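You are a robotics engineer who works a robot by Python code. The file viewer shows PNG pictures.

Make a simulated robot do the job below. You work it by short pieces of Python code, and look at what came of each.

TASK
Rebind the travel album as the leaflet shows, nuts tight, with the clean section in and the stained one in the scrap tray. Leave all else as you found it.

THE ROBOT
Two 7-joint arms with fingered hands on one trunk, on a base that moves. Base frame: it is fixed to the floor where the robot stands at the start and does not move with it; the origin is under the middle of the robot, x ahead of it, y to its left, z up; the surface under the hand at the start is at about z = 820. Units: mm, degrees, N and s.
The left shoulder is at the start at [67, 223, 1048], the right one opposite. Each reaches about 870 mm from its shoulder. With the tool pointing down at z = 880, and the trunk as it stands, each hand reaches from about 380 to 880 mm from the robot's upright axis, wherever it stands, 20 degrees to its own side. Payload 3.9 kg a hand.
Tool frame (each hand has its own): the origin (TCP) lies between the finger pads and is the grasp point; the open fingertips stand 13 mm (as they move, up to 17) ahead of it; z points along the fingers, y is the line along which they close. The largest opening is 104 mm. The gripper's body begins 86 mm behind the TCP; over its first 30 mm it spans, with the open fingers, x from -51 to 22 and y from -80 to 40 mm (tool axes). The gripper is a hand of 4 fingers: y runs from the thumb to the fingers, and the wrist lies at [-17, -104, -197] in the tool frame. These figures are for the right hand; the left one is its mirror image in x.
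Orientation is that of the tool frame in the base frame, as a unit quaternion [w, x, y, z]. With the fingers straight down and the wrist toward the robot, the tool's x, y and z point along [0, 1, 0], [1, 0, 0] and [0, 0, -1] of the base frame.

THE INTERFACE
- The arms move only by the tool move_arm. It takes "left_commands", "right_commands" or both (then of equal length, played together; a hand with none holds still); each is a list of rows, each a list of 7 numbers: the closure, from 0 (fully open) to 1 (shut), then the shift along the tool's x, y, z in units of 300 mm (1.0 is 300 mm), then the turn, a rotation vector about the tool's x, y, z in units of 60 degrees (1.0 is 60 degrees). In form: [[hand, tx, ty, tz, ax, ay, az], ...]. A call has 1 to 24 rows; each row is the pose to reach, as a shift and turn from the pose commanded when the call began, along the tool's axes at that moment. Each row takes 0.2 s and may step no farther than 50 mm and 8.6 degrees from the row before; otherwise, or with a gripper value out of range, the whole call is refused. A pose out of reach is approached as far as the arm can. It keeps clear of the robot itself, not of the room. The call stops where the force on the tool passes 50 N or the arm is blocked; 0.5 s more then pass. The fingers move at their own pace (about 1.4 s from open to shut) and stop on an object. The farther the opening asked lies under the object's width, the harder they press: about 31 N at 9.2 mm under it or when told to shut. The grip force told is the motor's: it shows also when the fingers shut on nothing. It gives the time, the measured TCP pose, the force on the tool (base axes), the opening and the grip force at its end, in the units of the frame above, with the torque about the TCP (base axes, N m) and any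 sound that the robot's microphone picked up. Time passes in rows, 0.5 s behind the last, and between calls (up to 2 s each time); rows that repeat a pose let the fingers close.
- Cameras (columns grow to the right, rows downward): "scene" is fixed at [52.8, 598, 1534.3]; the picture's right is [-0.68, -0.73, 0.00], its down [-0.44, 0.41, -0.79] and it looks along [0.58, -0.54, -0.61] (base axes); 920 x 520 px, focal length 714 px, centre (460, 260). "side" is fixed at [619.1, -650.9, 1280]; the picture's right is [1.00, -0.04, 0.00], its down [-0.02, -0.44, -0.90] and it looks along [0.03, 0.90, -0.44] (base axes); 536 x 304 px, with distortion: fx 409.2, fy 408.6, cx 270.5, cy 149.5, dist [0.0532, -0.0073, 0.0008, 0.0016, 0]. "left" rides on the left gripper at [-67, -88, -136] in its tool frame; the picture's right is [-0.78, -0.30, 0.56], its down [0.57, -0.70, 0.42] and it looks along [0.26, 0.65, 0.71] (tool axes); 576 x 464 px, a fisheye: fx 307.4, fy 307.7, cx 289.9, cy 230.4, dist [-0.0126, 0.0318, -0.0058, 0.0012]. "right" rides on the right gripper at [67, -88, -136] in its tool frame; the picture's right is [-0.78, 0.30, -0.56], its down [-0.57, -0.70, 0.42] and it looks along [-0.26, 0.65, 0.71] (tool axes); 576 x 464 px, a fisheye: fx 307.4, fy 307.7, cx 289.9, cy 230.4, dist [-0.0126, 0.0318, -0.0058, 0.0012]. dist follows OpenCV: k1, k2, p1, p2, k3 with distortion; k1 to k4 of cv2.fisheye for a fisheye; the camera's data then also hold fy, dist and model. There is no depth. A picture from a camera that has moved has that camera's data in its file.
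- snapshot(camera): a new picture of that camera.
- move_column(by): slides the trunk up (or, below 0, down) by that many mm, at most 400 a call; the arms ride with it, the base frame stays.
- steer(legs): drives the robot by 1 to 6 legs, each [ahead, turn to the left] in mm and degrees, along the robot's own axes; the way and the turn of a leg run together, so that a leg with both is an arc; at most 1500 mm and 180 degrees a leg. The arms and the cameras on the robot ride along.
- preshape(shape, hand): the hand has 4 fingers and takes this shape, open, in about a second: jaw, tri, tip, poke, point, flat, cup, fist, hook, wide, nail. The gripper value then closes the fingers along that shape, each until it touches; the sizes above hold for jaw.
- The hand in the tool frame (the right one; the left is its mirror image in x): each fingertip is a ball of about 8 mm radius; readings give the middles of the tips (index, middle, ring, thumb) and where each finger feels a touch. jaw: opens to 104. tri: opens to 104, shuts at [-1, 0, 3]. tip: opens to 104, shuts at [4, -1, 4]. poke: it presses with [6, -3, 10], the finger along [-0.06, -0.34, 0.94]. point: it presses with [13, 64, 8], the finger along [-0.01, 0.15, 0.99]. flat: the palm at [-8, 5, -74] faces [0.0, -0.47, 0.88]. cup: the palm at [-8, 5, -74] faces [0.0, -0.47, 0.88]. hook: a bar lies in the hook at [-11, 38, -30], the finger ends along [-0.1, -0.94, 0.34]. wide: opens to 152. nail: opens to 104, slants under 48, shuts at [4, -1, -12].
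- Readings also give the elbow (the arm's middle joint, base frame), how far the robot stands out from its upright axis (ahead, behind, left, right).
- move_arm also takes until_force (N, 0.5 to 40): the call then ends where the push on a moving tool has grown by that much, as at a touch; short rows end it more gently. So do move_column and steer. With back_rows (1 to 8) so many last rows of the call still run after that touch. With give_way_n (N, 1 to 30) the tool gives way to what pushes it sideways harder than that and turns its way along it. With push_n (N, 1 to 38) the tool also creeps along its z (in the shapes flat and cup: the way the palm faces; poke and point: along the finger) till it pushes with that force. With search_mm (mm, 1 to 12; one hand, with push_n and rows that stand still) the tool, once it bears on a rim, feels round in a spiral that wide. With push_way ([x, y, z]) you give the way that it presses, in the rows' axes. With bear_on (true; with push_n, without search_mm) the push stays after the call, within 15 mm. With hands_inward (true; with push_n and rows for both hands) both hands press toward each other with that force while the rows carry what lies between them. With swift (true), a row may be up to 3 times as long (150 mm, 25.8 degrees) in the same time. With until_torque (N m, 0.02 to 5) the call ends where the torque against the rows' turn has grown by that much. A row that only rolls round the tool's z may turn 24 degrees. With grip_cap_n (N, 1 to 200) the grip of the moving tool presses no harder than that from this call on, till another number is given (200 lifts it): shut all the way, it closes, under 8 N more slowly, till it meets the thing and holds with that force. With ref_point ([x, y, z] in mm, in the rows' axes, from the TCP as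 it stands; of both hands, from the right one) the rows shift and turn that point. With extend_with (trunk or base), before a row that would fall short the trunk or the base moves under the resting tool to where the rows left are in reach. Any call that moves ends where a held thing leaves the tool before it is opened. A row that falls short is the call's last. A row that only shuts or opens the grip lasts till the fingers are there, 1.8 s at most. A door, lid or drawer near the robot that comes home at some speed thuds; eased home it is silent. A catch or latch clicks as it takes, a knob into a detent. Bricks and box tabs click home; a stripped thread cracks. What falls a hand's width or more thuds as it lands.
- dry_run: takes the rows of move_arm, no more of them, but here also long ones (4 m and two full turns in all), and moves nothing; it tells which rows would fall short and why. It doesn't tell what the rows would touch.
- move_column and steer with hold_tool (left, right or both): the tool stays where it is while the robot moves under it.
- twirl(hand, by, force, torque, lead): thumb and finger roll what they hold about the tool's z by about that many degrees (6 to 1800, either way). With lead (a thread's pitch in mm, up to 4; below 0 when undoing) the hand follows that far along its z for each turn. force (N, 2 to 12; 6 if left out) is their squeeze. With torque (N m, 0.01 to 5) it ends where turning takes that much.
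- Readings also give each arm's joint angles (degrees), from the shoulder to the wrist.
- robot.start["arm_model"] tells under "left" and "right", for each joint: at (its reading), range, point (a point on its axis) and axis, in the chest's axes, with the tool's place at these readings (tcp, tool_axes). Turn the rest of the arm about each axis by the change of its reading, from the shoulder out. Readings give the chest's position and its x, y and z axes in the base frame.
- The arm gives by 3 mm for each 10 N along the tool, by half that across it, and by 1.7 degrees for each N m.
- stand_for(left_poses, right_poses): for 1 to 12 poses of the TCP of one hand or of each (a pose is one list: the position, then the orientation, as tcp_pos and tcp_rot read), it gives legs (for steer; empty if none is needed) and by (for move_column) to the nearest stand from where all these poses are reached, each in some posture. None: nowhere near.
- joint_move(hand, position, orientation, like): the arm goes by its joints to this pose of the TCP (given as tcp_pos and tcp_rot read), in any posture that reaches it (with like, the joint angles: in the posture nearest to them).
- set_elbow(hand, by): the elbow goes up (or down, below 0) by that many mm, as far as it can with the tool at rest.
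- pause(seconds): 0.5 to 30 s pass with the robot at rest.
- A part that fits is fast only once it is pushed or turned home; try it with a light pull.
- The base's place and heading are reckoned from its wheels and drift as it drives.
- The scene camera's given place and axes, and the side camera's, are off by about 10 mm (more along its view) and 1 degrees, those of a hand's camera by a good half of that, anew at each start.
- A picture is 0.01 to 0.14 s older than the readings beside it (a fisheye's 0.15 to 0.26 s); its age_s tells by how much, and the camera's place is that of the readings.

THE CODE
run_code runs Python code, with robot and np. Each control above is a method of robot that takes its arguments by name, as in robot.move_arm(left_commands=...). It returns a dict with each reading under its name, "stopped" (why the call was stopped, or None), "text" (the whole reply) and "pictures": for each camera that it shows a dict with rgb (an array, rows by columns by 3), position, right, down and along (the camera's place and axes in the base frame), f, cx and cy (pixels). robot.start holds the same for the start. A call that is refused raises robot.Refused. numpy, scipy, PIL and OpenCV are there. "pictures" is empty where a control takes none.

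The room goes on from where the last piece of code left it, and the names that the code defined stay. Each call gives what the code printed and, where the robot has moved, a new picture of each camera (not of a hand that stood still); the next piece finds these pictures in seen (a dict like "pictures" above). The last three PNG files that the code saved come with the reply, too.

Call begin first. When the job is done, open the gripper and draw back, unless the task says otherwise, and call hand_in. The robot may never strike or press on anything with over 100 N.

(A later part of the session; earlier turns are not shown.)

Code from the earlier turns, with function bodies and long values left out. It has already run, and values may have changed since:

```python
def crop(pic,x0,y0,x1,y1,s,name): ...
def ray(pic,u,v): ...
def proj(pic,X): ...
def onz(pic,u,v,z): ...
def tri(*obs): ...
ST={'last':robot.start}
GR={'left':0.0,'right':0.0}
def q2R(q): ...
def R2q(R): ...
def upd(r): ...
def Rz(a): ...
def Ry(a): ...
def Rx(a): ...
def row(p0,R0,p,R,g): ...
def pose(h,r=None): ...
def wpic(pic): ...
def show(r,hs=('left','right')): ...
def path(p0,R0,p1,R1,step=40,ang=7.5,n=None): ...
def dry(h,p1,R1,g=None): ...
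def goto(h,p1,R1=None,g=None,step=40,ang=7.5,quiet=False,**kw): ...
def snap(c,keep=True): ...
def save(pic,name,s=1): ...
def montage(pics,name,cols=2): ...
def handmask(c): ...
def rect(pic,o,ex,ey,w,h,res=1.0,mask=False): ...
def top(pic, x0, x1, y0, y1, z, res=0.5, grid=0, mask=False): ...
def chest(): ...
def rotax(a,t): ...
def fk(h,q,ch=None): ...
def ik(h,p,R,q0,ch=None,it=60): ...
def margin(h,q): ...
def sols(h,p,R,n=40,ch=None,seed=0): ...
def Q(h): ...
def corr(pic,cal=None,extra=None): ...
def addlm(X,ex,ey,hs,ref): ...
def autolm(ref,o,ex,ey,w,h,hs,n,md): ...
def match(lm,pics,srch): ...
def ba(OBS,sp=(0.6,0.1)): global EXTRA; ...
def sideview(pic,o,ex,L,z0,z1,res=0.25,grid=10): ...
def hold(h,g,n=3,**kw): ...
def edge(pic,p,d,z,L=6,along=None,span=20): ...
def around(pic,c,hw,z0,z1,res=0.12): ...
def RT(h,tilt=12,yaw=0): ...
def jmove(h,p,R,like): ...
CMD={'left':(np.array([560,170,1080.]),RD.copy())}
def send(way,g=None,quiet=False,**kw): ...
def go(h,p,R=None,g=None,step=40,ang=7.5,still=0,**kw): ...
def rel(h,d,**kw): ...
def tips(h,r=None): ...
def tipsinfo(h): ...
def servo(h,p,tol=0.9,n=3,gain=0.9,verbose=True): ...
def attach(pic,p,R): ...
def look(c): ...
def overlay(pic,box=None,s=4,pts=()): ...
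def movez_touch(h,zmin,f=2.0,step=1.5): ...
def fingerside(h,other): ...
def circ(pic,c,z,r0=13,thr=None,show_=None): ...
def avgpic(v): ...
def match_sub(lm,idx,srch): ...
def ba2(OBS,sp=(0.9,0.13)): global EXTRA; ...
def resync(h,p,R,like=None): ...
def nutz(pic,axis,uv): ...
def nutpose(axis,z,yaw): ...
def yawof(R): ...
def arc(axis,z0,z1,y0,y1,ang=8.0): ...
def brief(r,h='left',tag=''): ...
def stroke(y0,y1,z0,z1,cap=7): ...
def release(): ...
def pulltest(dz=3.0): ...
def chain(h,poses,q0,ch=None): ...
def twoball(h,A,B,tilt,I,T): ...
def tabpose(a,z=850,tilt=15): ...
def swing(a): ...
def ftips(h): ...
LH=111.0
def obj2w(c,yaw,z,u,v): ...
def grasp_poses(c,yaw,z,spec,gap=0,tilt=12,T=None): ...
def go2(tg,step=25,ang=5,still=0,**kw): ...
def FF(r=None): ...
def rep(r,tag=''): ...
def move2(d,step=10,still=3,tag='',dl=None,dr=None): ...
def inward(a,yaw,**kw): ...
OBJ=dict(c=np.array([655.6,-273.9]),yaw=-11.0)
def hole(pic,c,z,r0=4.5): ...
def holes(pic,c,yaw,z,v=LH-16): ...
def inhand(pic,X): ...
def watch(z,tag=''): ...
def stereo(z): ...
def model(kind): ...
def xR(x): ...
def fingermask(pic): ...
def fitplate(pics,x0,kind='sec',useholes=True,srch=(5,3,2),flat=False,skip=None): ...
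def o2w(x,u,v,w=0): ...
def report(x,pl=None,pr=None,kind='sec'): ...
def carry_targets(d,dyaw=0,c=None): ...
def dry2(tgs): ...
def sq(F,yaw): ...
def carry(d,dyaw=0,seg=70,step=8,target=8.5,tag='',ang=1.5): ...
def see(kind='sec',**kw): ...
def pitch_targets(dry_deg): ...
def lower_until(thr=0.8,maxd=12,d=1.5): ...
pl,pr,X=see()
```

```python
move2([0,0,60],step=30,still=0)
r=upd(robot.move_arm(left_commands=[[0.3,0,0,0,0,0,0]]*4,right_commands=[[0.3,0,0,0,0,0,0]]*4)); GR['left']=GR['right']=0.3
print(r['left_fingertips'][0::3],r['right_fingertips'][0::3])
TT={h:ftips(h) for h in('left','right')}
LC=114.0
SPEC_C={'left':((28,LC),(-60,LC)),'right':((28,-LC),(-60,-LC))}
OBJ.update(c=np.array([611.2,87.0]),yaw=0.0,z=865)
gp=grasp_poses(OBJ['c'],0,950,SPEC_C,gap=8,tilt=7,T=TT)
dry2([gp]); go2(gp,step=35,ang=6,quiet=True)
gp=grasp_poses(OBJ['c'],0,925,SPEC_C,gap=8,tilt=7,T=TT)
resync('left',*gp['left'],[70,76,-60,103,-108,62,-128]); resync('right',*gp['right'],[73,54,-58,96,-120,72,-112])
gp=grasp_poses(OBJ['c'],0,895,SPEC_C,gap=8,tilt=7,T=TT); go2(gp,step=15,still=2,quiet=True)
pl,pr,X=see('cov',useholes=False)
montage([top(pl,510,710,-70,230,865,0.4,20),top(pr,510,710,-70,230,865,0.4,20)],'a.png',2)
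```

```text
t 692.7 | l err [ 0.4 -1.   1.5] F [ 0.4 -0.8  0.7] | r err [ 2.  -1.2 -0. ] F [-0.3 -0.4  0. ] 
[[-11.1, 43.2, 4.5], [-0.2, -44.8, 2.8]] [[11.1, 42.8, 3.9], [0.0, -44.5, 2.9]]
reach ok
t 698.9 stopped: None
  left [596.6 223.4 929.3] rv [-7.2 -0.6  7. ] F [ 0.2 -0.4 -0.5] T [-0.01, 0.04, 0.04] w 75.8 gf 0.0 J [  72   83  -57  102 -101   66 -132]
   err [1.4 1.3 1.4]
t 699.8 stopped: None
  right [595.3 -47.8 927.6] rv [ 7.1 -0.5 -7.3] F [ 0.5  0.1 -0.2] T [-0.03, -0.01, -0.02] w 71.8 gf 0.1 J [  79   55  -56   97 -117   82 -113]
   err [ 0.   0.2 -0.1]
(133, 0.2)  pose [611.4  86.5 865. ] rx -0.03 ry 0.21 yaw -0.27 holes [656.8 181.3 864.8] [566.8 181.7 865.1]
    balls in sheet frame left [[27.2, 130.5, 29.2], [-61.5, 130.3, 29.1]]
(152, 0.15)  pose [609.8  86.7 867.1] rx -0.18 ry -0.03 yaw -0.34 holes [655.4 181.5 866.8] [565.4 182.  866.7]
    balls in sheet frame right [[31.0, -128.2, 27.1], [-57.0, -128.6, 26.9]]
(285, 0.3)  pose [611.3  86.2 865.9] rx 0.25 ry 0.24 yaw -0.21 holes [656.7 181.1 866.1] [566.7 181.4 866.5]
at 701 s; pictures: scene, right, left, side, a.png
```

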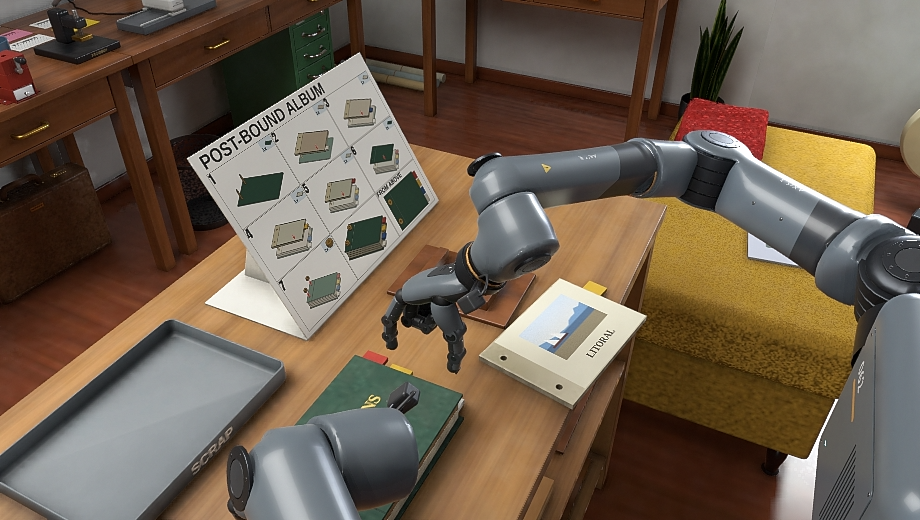

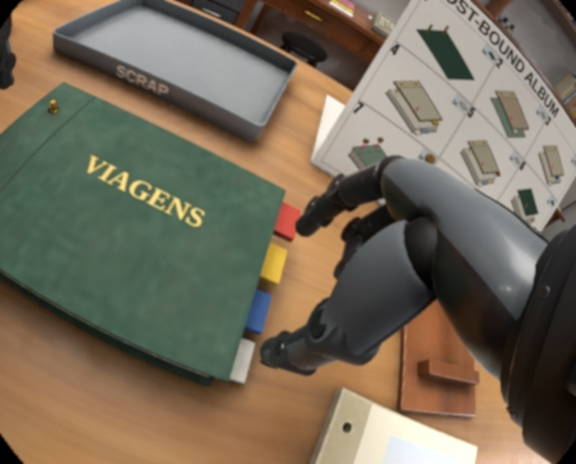

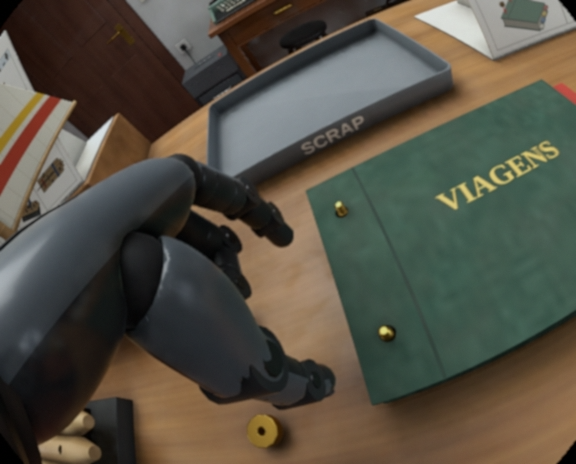

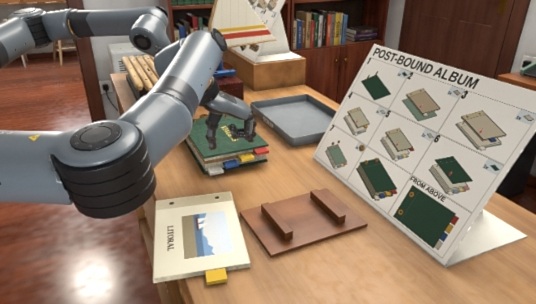

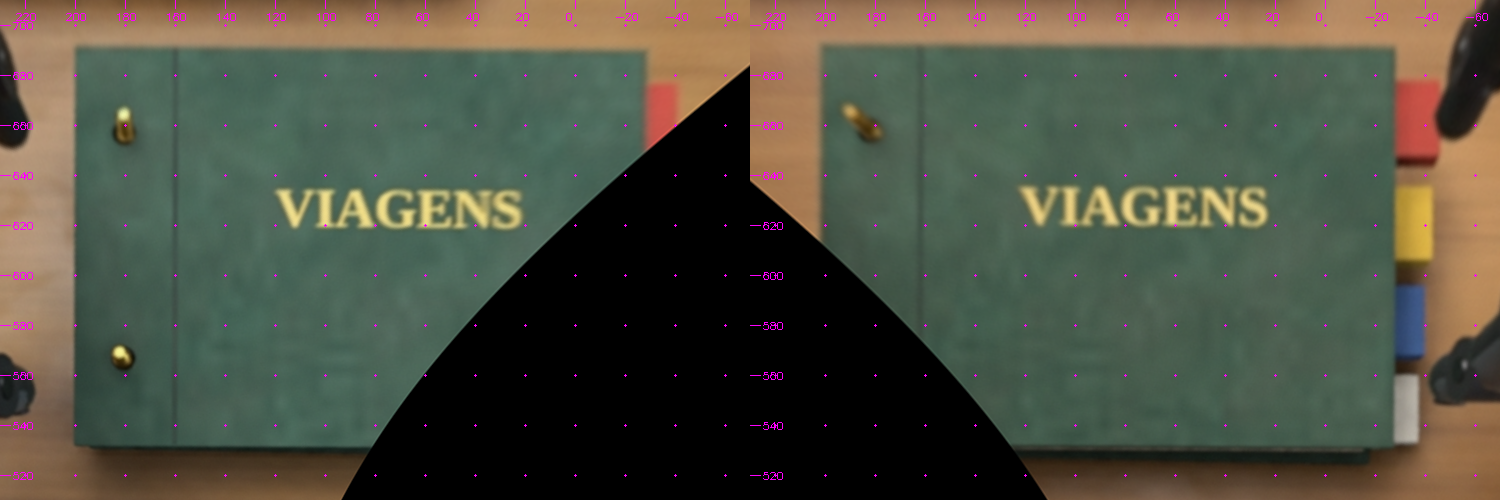

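```python
OBJ.update(c=np.array([611.2,86.5]),yaw=-0.25)
move2([0,0,0],dl=[0,-2.5,-31],dr=[-5,1.5,-29.5],step=6,still=3)
pl,pr,X=see('cov',useholes=False)
for h in('left','right'): tipsinfo(h)
montage([overlay(pl,(200,160,480,460),3),overlay(pr,(110,160,390,460),3)],'a.png')
```

```text
t 703.3 | l err [ 0.1 -0.2  0.5] F [0.1 0.  0.2] | r err [-0.1  0.3  0.7] F [-0.2 -0.1 -0.1] 
(114, 0.2)  pose [611.9  86.9 864.9] rx -0.05 ry 0.28 yaw -0.34 holes [657.5 181.6 864.6] [567.5 182.1 865.1]
    balls in sheet frame left [[27.1, 126.6, -0.2], [-61.6, 126.3, -0.6]]
(132, 0.23)  pose [608.3  87.2 866.6] rx -0.24 ry -1.03 yaw -0.31 holes [653.8 181.9 867. ] [563.9 182.4 865.4]
    balls in sheet frame right [[26.1, -127.2, -1.8], [-61.9, -127.7, -0.4]]
(247, 0.26)  pose [610.7  86.5 865.7] rx 0.34 ry -0.01 yaw -0.17 holes [656.  181.3 866.3] [566.  181.6 866.3]
left index [639.7 213.2 864.4] thumb [551.  213.5 864.5] mid [595.3 213.3 864.5]
right index [634.1 -40.2 866.3] thumb [546.1 -40.1 866.1] mid [590.1 -40.2 866.2]
at 703 s; pictures: scene, right, left, side, a.png
```

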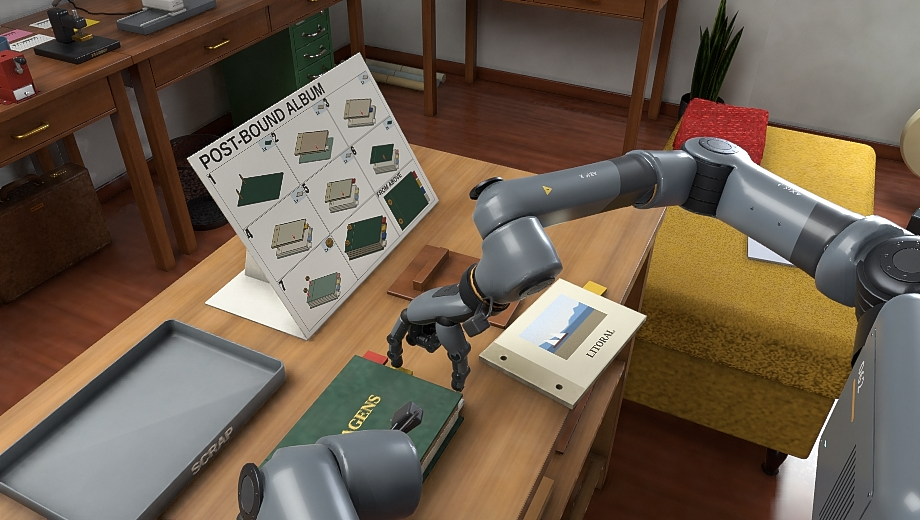

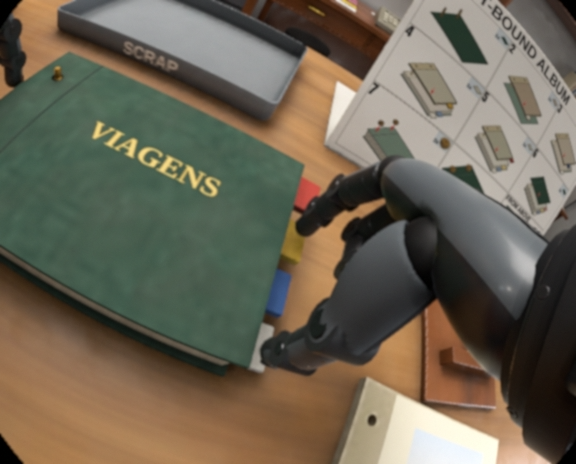

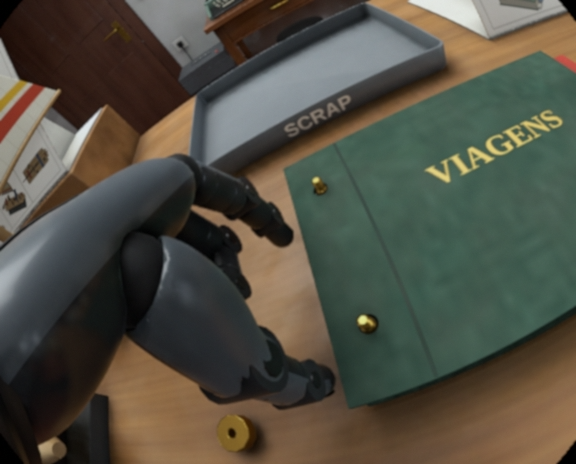

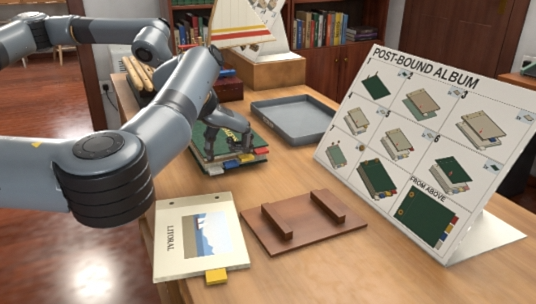

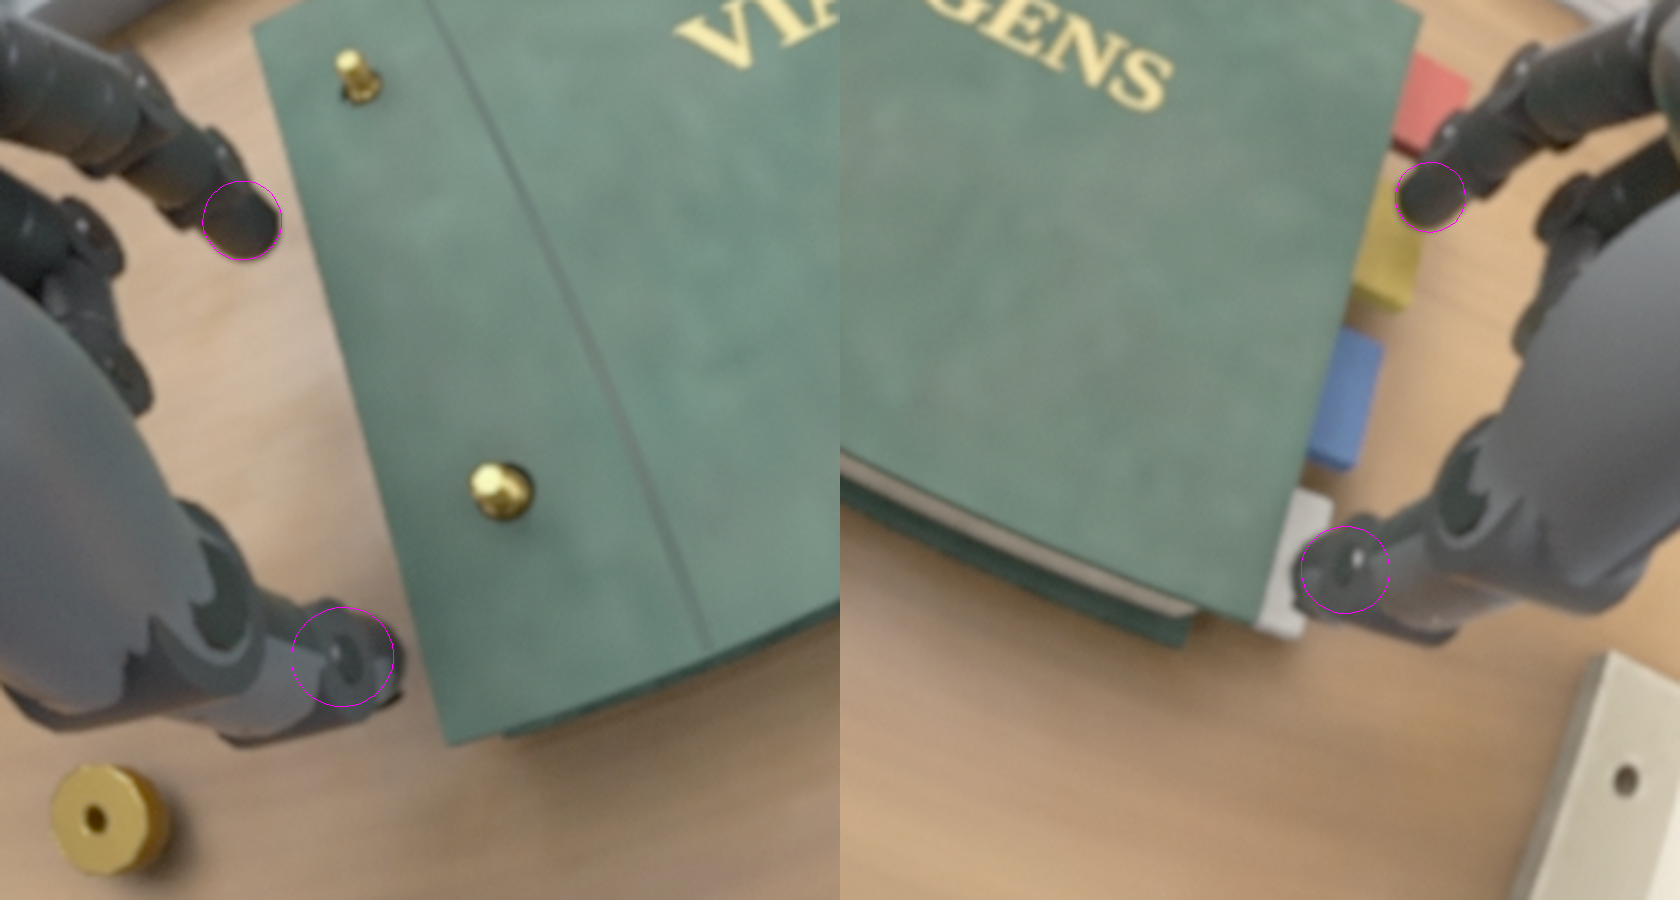

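```python
move2([0,0,-2.3],dl=[0,-3.5,0],dr=[0,4.4,0],step=1.5,still=3,tag='near')
def squeeze(target=8,maxn=7):
    for i in range(maxn):
        F=FF(); s=sq(F,OBJ['yaw'])
        if s>target-1.2: break
        v=Rz(OBJ['yaw'])@np.array([0,1.,0]); a=1.5 if s<target-3.5 else 1.0
        bal=np.clip((F['left']@v+F['right']@v)/4,-0.7,0.7)
        move2([0,0,0],dl=-(a-bal)*v,dr=(a+bal)*v,step=1.0,tag='squeeze')
    print('tips',ST['last']['left_fingertips'][0::3],ST['last']['right_fingertips'][0::3])
squeeze(7.5)
move2([0,0,5],step=1.5,still=4,tag='lift'); OBJ['z']=869
pl,pr,X=see('cov',useholes=False)
montage([overlay(pl,(200,160,480,460),3),overlay(pr,(110,160,390,460),3)],'a.png')
```

```text
near t 704.8 | l err [-0.1 -0.1  0.5] F [-0.   0.5 -0. ] | r err [0.8 0.3 0.1] F [-0.4 -0.5  0.4] 
       right_touch: [-, -, -, [7.8, -46.0, 1.0]]
squeeze t 706.3 | l err [ 0.3  0.8 -0.4] F [-0.1  0.9  0. ] | r err [ 1.  -0.3 -0.5] F [ 0.3 -1.7  0.3] 
       left_touch: [-, -, -, [-6.7, -45.7, 1.8]]
       right_touch: [[15.9, 30.7, 4.6], -, -, -]
squeeze t 707.8 | l err [0.6 0.7 0.8] F [0.3 2.9 0.3] | r err [ 1.5 -1.3 -0.8] F [-0.6 -3.5 -0.1] 
       left_touch: [[-16.2, 30.3, 6.0], -, -, [-7.6, -31.7, 3.4]]
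       right_touch: [[18.2, 38.9, 4.4], -, -, [5.7, -44.5, 1.8]]
squeeze t 709.1 | l err [0.3 2.  0.6] F [-0.3  5.4  0.3] | r err [ 0.4 -1.9 -0.9] F [ 0.1 -5.1 -0.1] 
       left_touch: [[-16.6, 37.6, 6.3], -, -, [-6.1, -42.1, 3.1]]
       right_touch: [[16.0, 39.5, 4.9], -, -, [5.8, -44.3, 2.6]]
squeeze t 710.4 | l err [0.2 3.1 1.4] F [-1.   7.1  0.1] | r err [ 0.5 -3.8 -0.1] F [-0.2 -7.4  0.1] 
       left_touch: [[-15.7, 37.8, 5.8], -, -, [-5.5, -42.9, 2.1]]
       right_touch: [[15.7, 39.6, 5.1], -, -, [5.5, -43.9, 1.6]]
tips [[-10.2, 39.2, 4.3], [2.0, -42.4, 3.0]] [[11.3, 40.6, 4.9], [-1.4, -42.0, 2.9]]
lift t 712.1 | l err [-0.5  2.7 -1.2] F [ 0.   6.4 -0.8] | r err [ 0.8 -3.3 -0.3] F [ 0.  -6.4 -0.8] 
       left_touch: [[-16.4, 39.2, 4.4], -, -, [-5.0, -42.3, 1.7]]
       right_touch: [[16.6, 40.1, 5.4], -, -, [6.1, -44.0, 2.4]]
(98, 0.15)  pose [611.9  86.8 869.4] rx 0.10 ry 0.85 yaw -0.28 holes [657.4 181.6 868.9] [567.4 182.  870.2]
    balls in sheet frame left [[21.3, 120.9, -3.8], [-60.6, 122.2, -5.4]]
(119, 0.13)  pose [611.   86.6 871.1] rx -0.20 ry 0.40 yaw -0.36 holes [656.6 181.3 870.4] [566.6 181.8 871.1]
    balls in sheet frame right [[22.8, -120.4, -5.1], [-60.7, -122.8, -5.1]]
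(217, 0.6)  pose [611.4  85.9 870.5] rx 0.57 ry 0.97 yaw -0.47 holes [657.2 180.5 870.6] [567.2 181.3 872.2]
at 712 s; pictures: scene, right, left, side, a.png
```

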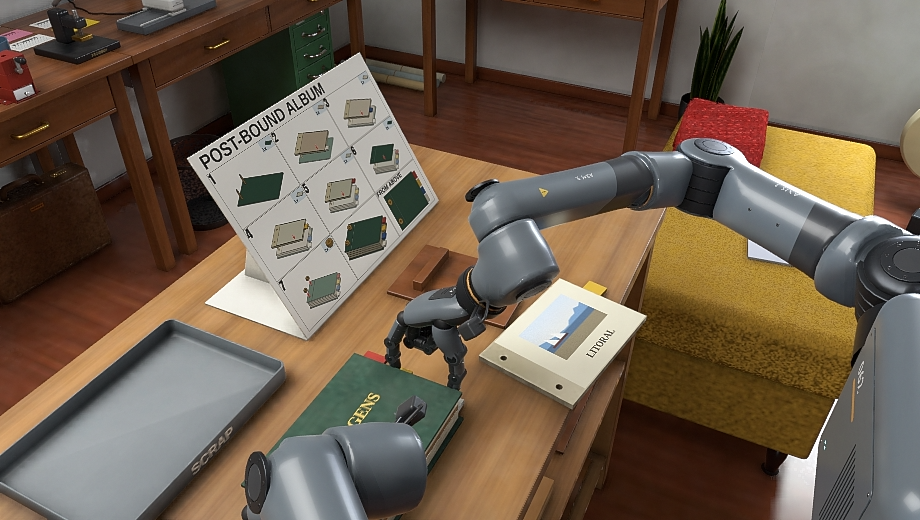

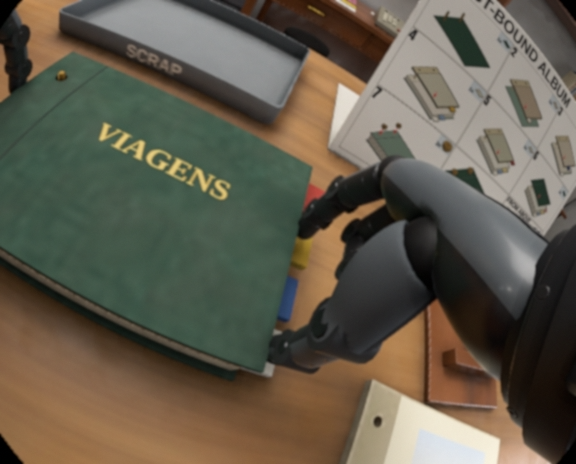

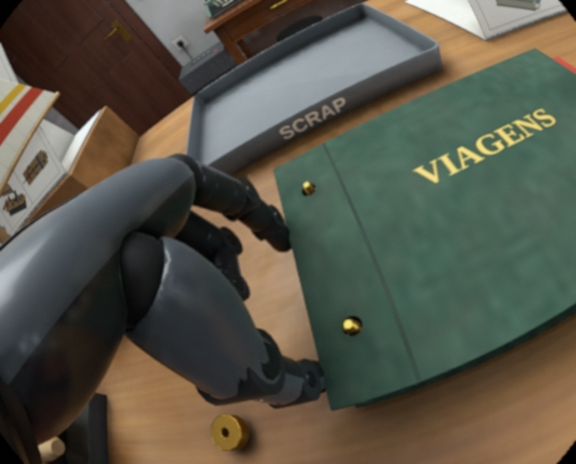

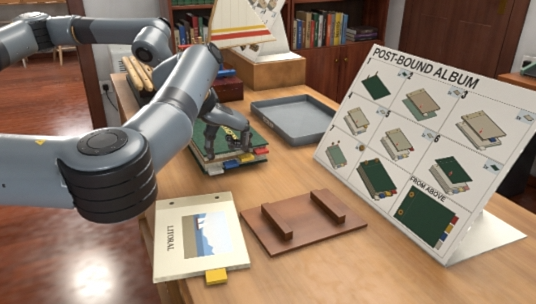

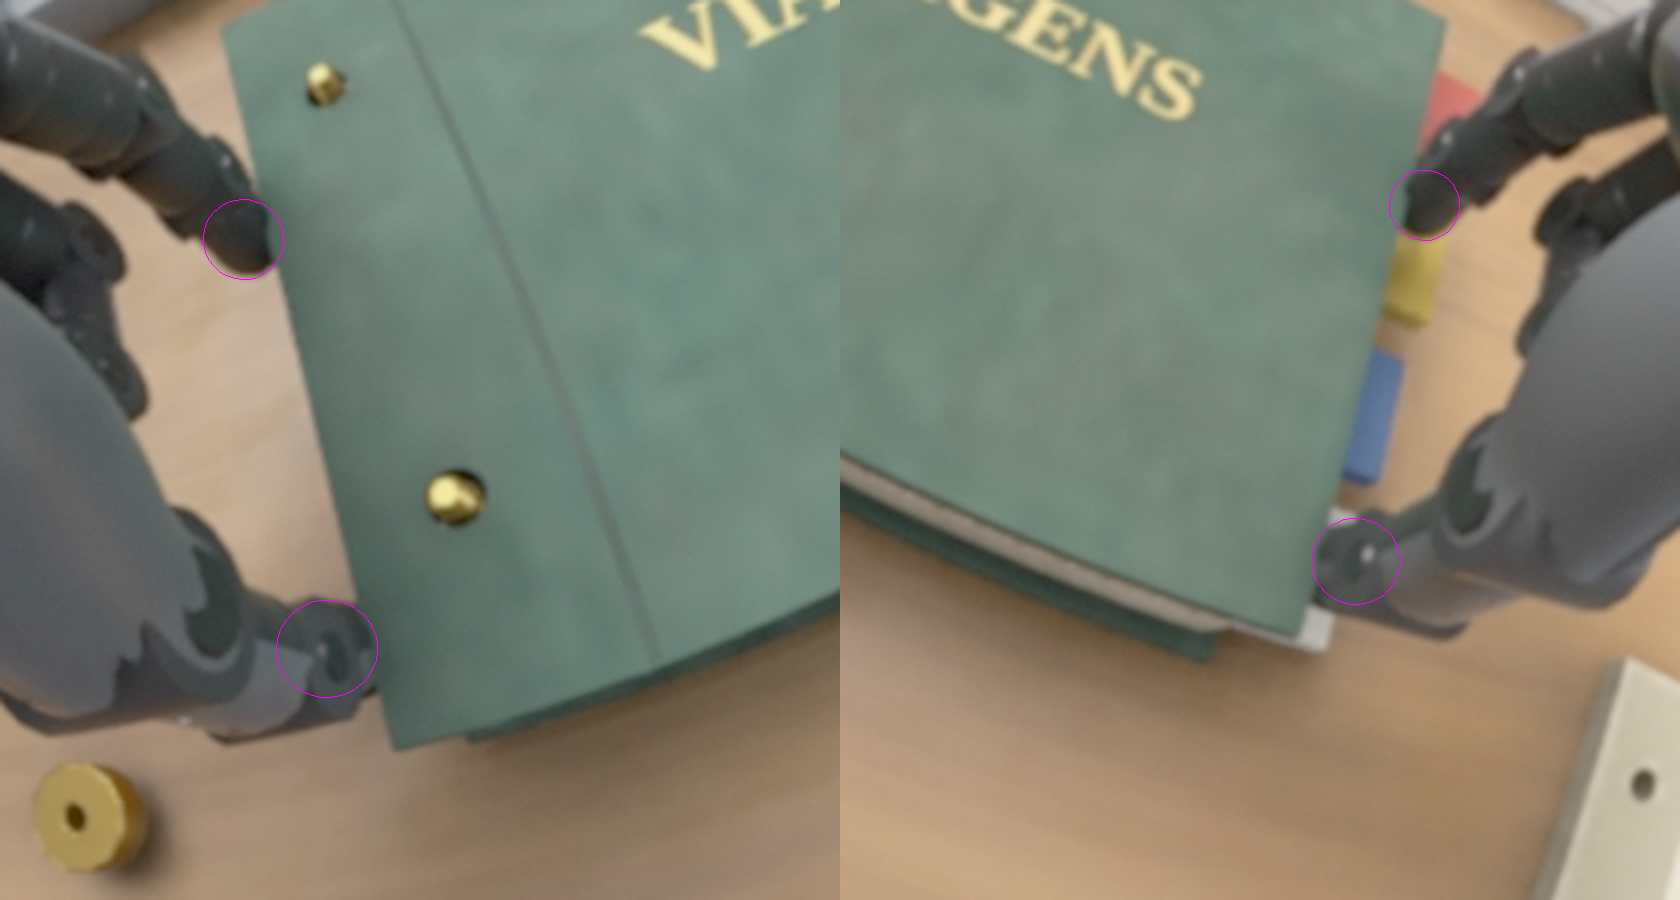

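```python
OBJ['z']=869.5
ok=carry([0,0,10],step=2,target=7.5) and carry([0,0,17],step=5,target=7.5)
pl,pr,X=see('cov')
dry2([carry_targets([10,-180,0],-4),carry_targets([36,-360.5,0],-5),carry_targets([36,-360.5,-45],-5)])
```

```text
t 713.8 | l err [-0.2  3.2 -1.2] F [ 0.1  7.1 -0.8] | r err [ 0.6 -2.4 -1.2] F [ 0.6 -7.2 -1.2] 
       left_touch: [[-15.9, 39.0, 5.5], -, -, [-4.2, -43.0, 1.7]]
       right_touch: [[16.6, 40.1, 4.8], -, -, [6.2, -44.1, 2.0]]
   squeeze 7.2  weight 2.0
 t 715.3 | l err [-1.5  4.  -1.2] F [-0.4  6.3 -0.3] | r err [ 0.5 -1.3 -0.5] F [ 0.1 -6.  -0.6] 
       left_touch: [[-15.4, 38.7, 4.7], -, -, [-5.0, -43.4, 1.6]]
       right_touch: [[16.0, 41.1, 4.7], -, -, [6.3, -43.0, 2.3]]
   squeeze 6.2  weight 0.9
(136, 0.31)  pose [611.3  87.1 897.6] rx 0.39 ry 0.88 yaw -0.05 holes [656.4 182.1 897.6] [566.4 182.2 898.9]
    balls in sheet frame left [[24.0, 122.1, -5.5], [-58.7, 123.1, -7.4]]
(140, 0.18)  pose [612.1  88.  896.7] rx -0.28 ry -0.13 yaw -0.38 holes [657.7 182.7 896.4] [567.7 183.3 896.2]
    balls in sheet frame right [[21.8, -119.9, -4.1], [-61.8, -122.3, -3.4]]
(275, 0.41)  pose [612.   87.6 896.5] rx 0.14 ry 0.13 yaw -0.23 holes [657.4 182.4 896.6] [567.4 182.8 896.8]
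reach ok
at 715 s; pictures: scene, right, left, side
```

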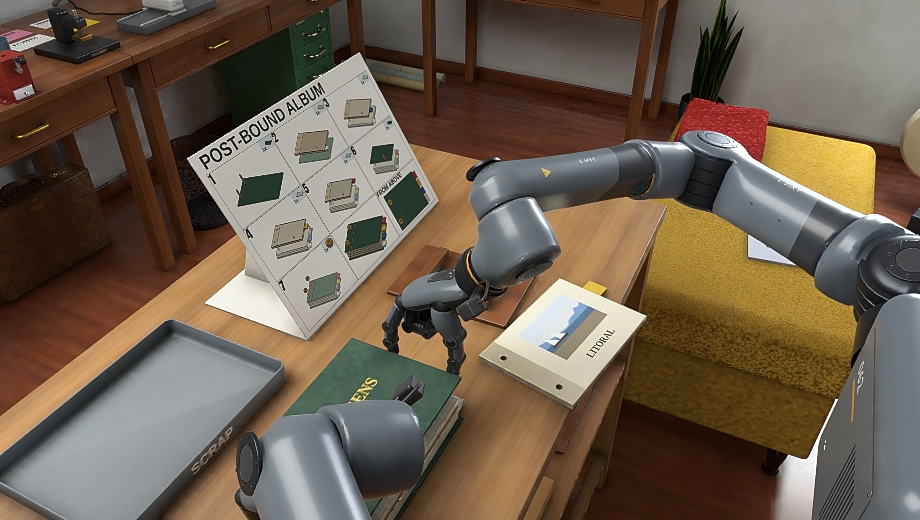

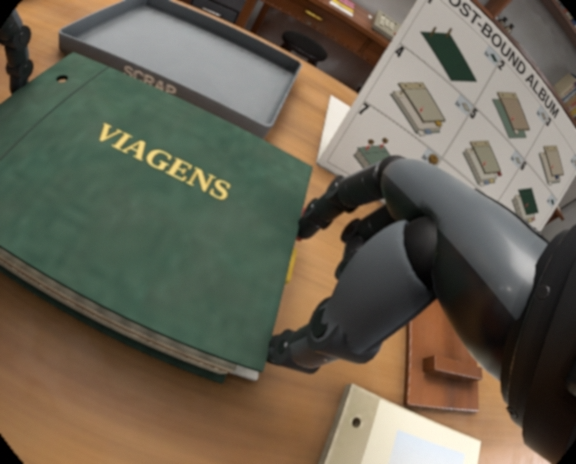

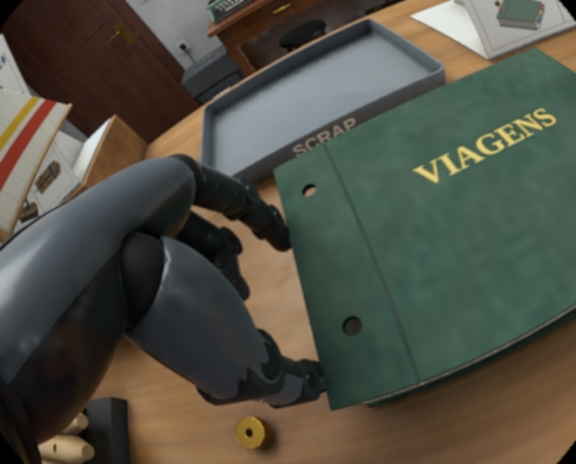

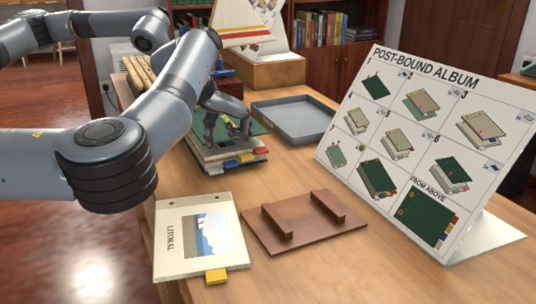

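```python
OBJ.update(c=np.array([611.8,87.5]),z=897,yaw=-0.2)
ok=carry([35.2,-361.5,0],dyaw=-5,target=7.5)
if ok:
    ok=carry([0,0,-42],step=6,target=7.5)
    pl,pr,X=see('cov'); print(Q('left'),Q('right'))
```

```text
squeeze 7.9  weight 2.1
   squeeze 6.9  weight 1.5
   squeeze 7.2  weight 1.9
   squeeze 7.5  weight 1.7
   squeeze 5.3  weight 1.1
   adjust t 727.9 | l err [0.4 3.4 0.1] F [ 0.2  7.2 -0.3] | r err [-0.9 -4.7 -0.9] F [-0.6 -7.2 -0.2] 
       left_touch: [[-16.1, 39.5, 4.7], -, -, [-6.2, -44.0, 1.3]]
       right_touch: [[16.3, 41.2, 5.1], -, -, [6.0, -45.0, 1.1]]
 t 730.2 | l err [ 0.9  2.9 -1.2] F [ 0.5  6.8 -0.9] | r err [-0.5 -3.8 -1.2] F [-0.2 -6.8 -1. ] 
       left_touch: [[-16.2, 40.1, 4.9], -, -, [-5.2, -44.2, 2.1]]
       right_touch: [[15.7, 40.9, 5.1], -, -, [5.6, -44.7, 3.0]]
   squeeze 6.8  weight 1.9
 t 732.3 | l err [ 2.   3.8 -2.7] F [ 0.3  6.9 -1. ] | r err [ 0.5 -3.8  0.2] F [-0.3 -7.2 -0.8] 
       left_touch: [[-16.1, 41.0, 2.6], -, -, [-4.1, -46.0, 1.9]]
       right_touch: [[16.3, 42.0, 5.2], -, -, [5.3, -43.3, 3.2]]
   squeeze 7.0  weight 1.8
(140, 0.34)  pose [ 649.4 -275.3  853.2] rx -0.04 ry 1.81 yaw -4.92 holes [ 702.4 -184.5  851.8] [ 612.8 -176.7  854.6]
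    balls in sheet frame left [[24.7, 120.7, -2.6], [-59.7, 123.2, -6.2]]
(134, 0.23)  pose [ 649.  -275.   854.8] rx -0.48 ry 1.13 yaw -5.37 holes [ 702.7 -184.7  853.1] [ 613.1 -176.2  854.9]
    balls in sheet frame right [[21.2, -120.5, -3.6], [-63.7, -122.2, -3.9]]
(276, 0.54)  pose [ 648.9 -275.5  853.9] rx 0.16 ry 1.72 yaw -4.94 holes [ 701.9 -184.7  852.8] [ 612.2 -176.9  855.5]
[  89.4   17.9  -68.    60.1 -123.8   71.7 -112.3] [  50.1   91.8  -51.2   86.9  -92.    50.6 -153.2]
at 732 s; pictures: scene, right, left, side
```

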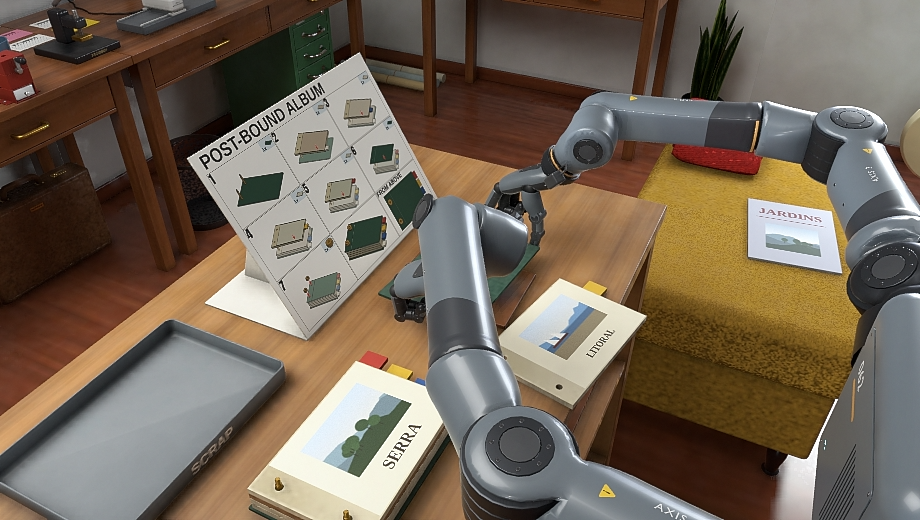

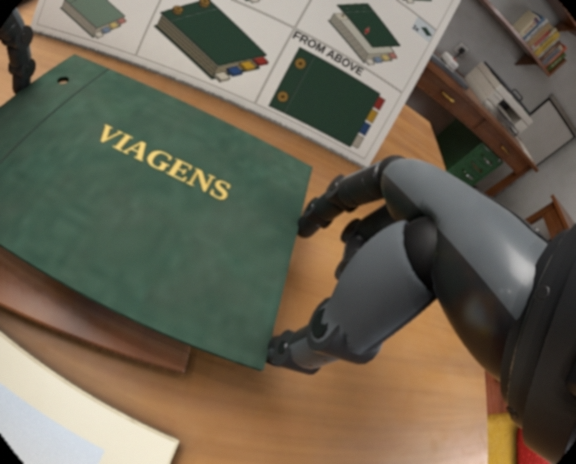

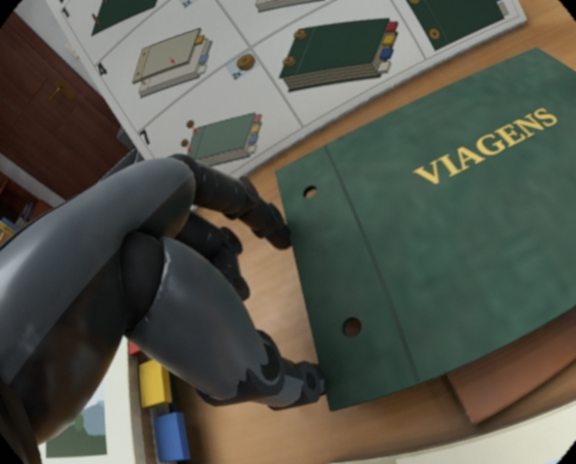

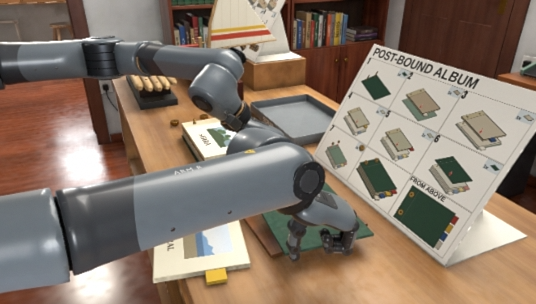

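```python
def rep(r,tag='',touch=False):
    F=FF(r); s=tag+' t %.1f'%r['t']
    for h in('left','right'): s+=' | %s err %s F %s'%(h[0],pose(h,r)[0]-CMD[h][0],F[h])
    print(s,r['stopped'] or '')
    for l in r['text'].split('\n'):
        if (touch and 'touch' in l) or 'sound' in l or 'heard' in l or 'reach' in l: print('      ',l)
    return F
move2([-1.5,1,0],step=1,still=0)
lower_until(thr=0.0,maxd=10)
def letgo(up=60):
    inward(-3,OBJ['yaw'],tag='ease'); inward(-7,OBJ['yaw'],tag='open'); move2([0,0,up],step=15,still=2,tag='up')
letgo(50)
OBJ['z']=849.3
pl,pr,X=see('cov'); COVER=X[2].copy()
```

```text
t 732.9 | l err [ 3.3  2.6 -1.8] F [ 0.5  8.1 -0.7] | r err [ 0.7 -3.   1.1] F [-0.5 -7.4 -0.2] 
down 1.5 t 733.8 | l err [ 0.8  1.9 -1. ] F [ 0.5  7.1 -0.8] | r err [-0.8 -3.5  0.3] F [-0.5 -6.8 -0.4] 
down 3.0 t 734.7 | l err [ 1.6  3.3 -0.5] F [ 0.5  7.3 -0.5] | r err [ 1.3 -2.8 -0.7] F [-0.5 -7.2 -0.3] 
down 4.5 t 735.6 | l err [1.2 3.2 0.6] F [0.8 7.6 0.3] | r err [ 2.2 -4.6  0.8] F [-0.2 -7.2 -0.1] 
ease t 736.9 | l err [ 0.8  0.4 -0.4] F [0.4 3.5 0.2] | r err [ 1.1 -1.3  0.4] F [-0.1 -3.6  0.2] 
t 738.5 stopped: stopped in row 6 (left hand): the held thing left the tool; the commanded pose is now the measured one
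  left [ 641.4 -144.9  849.5] rv [-6.7 -0.5  2.1] F [0.9 1.1 0.3] T [0.03, 0.03, -0.01] w 72.0 gf 0.1 J [  89   19  -68   62 -124   71 -112]
  right [ 612.3 -401.2  850.9] rv [  7.2  -0.4 -12.2] F [ 0.1  0.2 -0.2] T [-0.02, -0.0, 0.0] w 74.5 gf 0.0 J [  49   92  -51   87  -91   49 -154]
   # left_touch: [-, -, -, [-8.9, -45.9, 2.9]]
   # stopped in row 6 (left hand): the held thing left the tool; the commanded pose is now the measured one
   err left [0. 0. 0.]
   err right [0. 0. 0.]
open t 738.5 | l err [0. 0. 0.] F [0.9 1.1 0.3] | r err [0. 0. 0.] F [ 0.1  0.2 -0.2] stopped in row 6 (left hand): the held thing left the tool; the commanded pose is now the measured one
up t 739.9 | l err [-0.2  2.8  0.4] F [-0.  -0.3  0.3] | r err [ 0.8  0.9 -0.2] F [ 0.5 -0.1  0.2] 
(187, 0.21)  pose [ 646.7 -273.8  851.3] rx 0.33 ry 1.27 yaw -4.90 holes [ 699.6 -183.   850.8] [ 610.  -175.3  852.8]
    balls in sheet frame left [[26.2, 124.2, 47.2], [-61.6, 124.5, 43.3]]
(179, 0.21)  pose [ 647.2 -274.2  851.1] rx -0.13 ry 0.89 yaw -5.17 holes [ 700.6 -183.6  850.2] [ 611.  -175.5  851.6]
    balls in sheet frame right [[21.2, -122.6, 46.8], [-67.7, -122.4, 45.7]]
(365, 0.37)  pose [ 646.9 -273.9  851.4] rx 0.03 ry 1.21 yaw -4.94 holes [ 699.9 -183.1  850.5] [ 610.2 -175.3  852.4]
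at 740 s; pictures: scene, right, left, side
```

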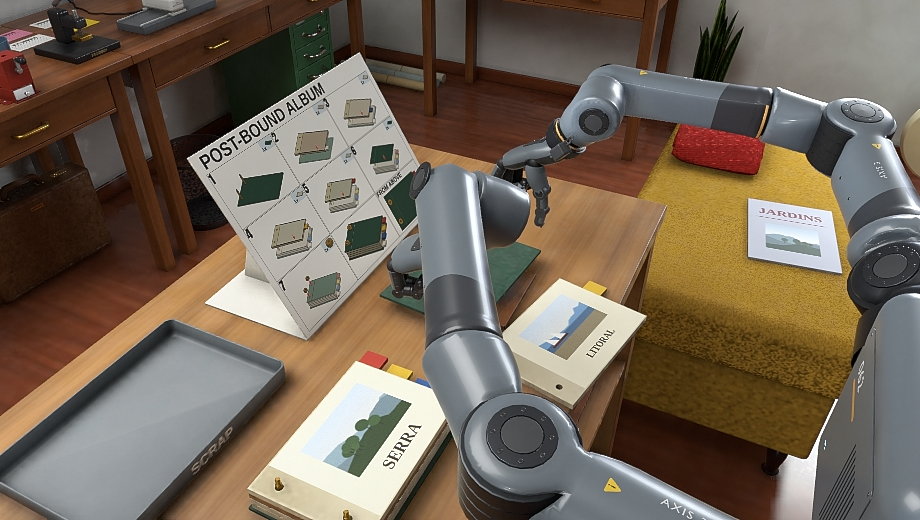

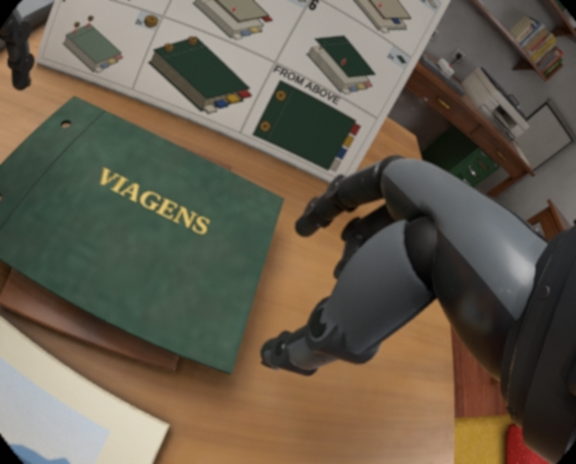

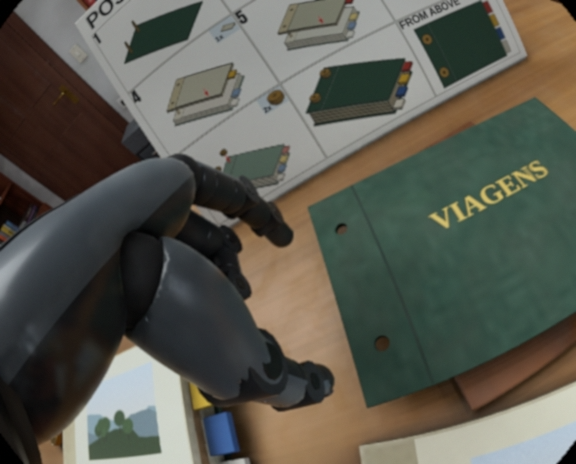

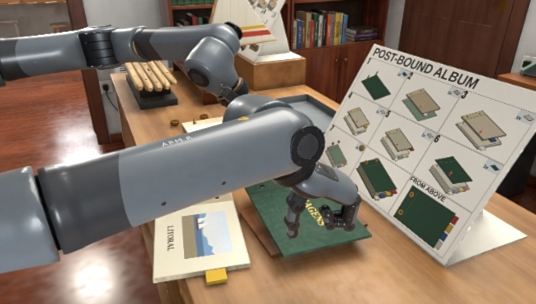

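```python
def letgo(up=60):
    inward(-3,OBJ['yaw'],tag='ease'); inward(-3,OBJ['yaw'],tag='ease'); 
    for i in range(2):
        inward(-4,OBJ['yaw'],tag='open')
        if not ST['last']['stopped']: break
    move2([0,0,up],step=15,still=2,tag='up')
move2([0,0,45],step=25,still=0)
GR['left']=GR['right']=0.0
r=upd(robot.move_arm(left_commands=[[0,0,0,0,0,0,0]]*4,right_commands=[[0,0,0,0,0,0,0]]*4)); print(r['left_fingertips'][0::3],r['right_fingertips'][0::3])
T0={'left':(np.array([-11.4,58.2,3.3]),np.array([-0.3,-59.7,1.1])),'right':(np.array([11.4,57.9,3.3]),np.array([0,-59.5,1.0]))}
SPEC_R={'left':((61,LH),(-57,LH)),'right':((63,-LH-25),(-52,-LH))}
OBJ.update(c=np.array([611.3,86.5]),yaw=-0.25,z=861)
gp=grasp_poses(OBJ['c'],OBJ['yaw'],945,SPEC_R,gap=8,tilt=1,T=T0); dry2([gp]); go2(gp,step=35,ang=6,quiet=True)
gp=grasp_poses(OBJ['c'],OBJ['yaw'],920,SPEC_R,gap=8,tilt=1,T=T0)
resync('left',*gp['left'],[70,76,-58,103,-108,66,-128]); resync('right',*gp['right'],[75,54,-58,96,-120,80,-105])
gp=grasp_poses(OBJ['c'],OBJ['yaw'],890,SPEC_R,gap=8,tilt=1,T=T0); go2(gp,step=15,still=2,quiet=True)
pl,pr,X=see('sec',useholes=False)
montage([top(pl,510,710,-70,230,861,0.4,20),top(pr,510,710,-70,230,861,0.4,20)],'a.png',2)
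```

```text
t 740.8 | l err [-0.5  0.5  1. ] F [-0.6  0.4  0.1] | r err [-0.5  0.6 -0.4] F [-0.6  0.  -0.4] 
[[-12.1, 58.1, 2.8], [1.3, -60.4, 1.0]] [[12.1, 57.7, 3.2], [-0.3, -59.6, 0.9]]
reach ok
t 752.4 stopped: None
  left [614.5 218.6 921.8] rv [-1.3 -1.2  5.3] F [ 0.1  0.5 -0.2] T [0.01, 0.01, 0.0] w 92.0 gf 0.1 J [  74   78  -58   98 -107   69 -134]
   err [ 0.5  0.2 -0.3]
t 754.1 stopped: None
  right [616.  -57.6 921.2] rv [  1.   -1.1 -18.2] F [-0.8 -0.   0.5] T [0.01, -0.02, 0.0] w 96.4 gf 0.1 J [  84   50  -61   91 -122   91 -106]
   err [ 0.8  0.1 -0.9]
(120, 0.13)  pose [612.4  88.3 858.2] rx 0.14 ry -0.55 yaw -0.38 holes [658.  183.  858.9] [568.  183.6 858. ]
    balls in sheet frame left [[60.6, 124.2, 31.5], [-57.7, 124.3, 31.5]]
(113, 0.16)  pose [611.3  89.4 860.7] rx -0.06 ry 0.19 yaw -0.31 holes [656.9 184.2 860.5] [566.9 184.6 860.8]
    balls in sheet frame right [[63.2, -151.6, 29.7], [-52.3, -127.3, 29.5]]
(234, 0.18)  pose [612.5  88.3 858.4] rx 0.19 ry -0.42 yaw -0.29 holes [658.  183.1 859. ] [568.  183.5 858.4]
at 757 s; pictures: scene, right, left, side, a.png
```

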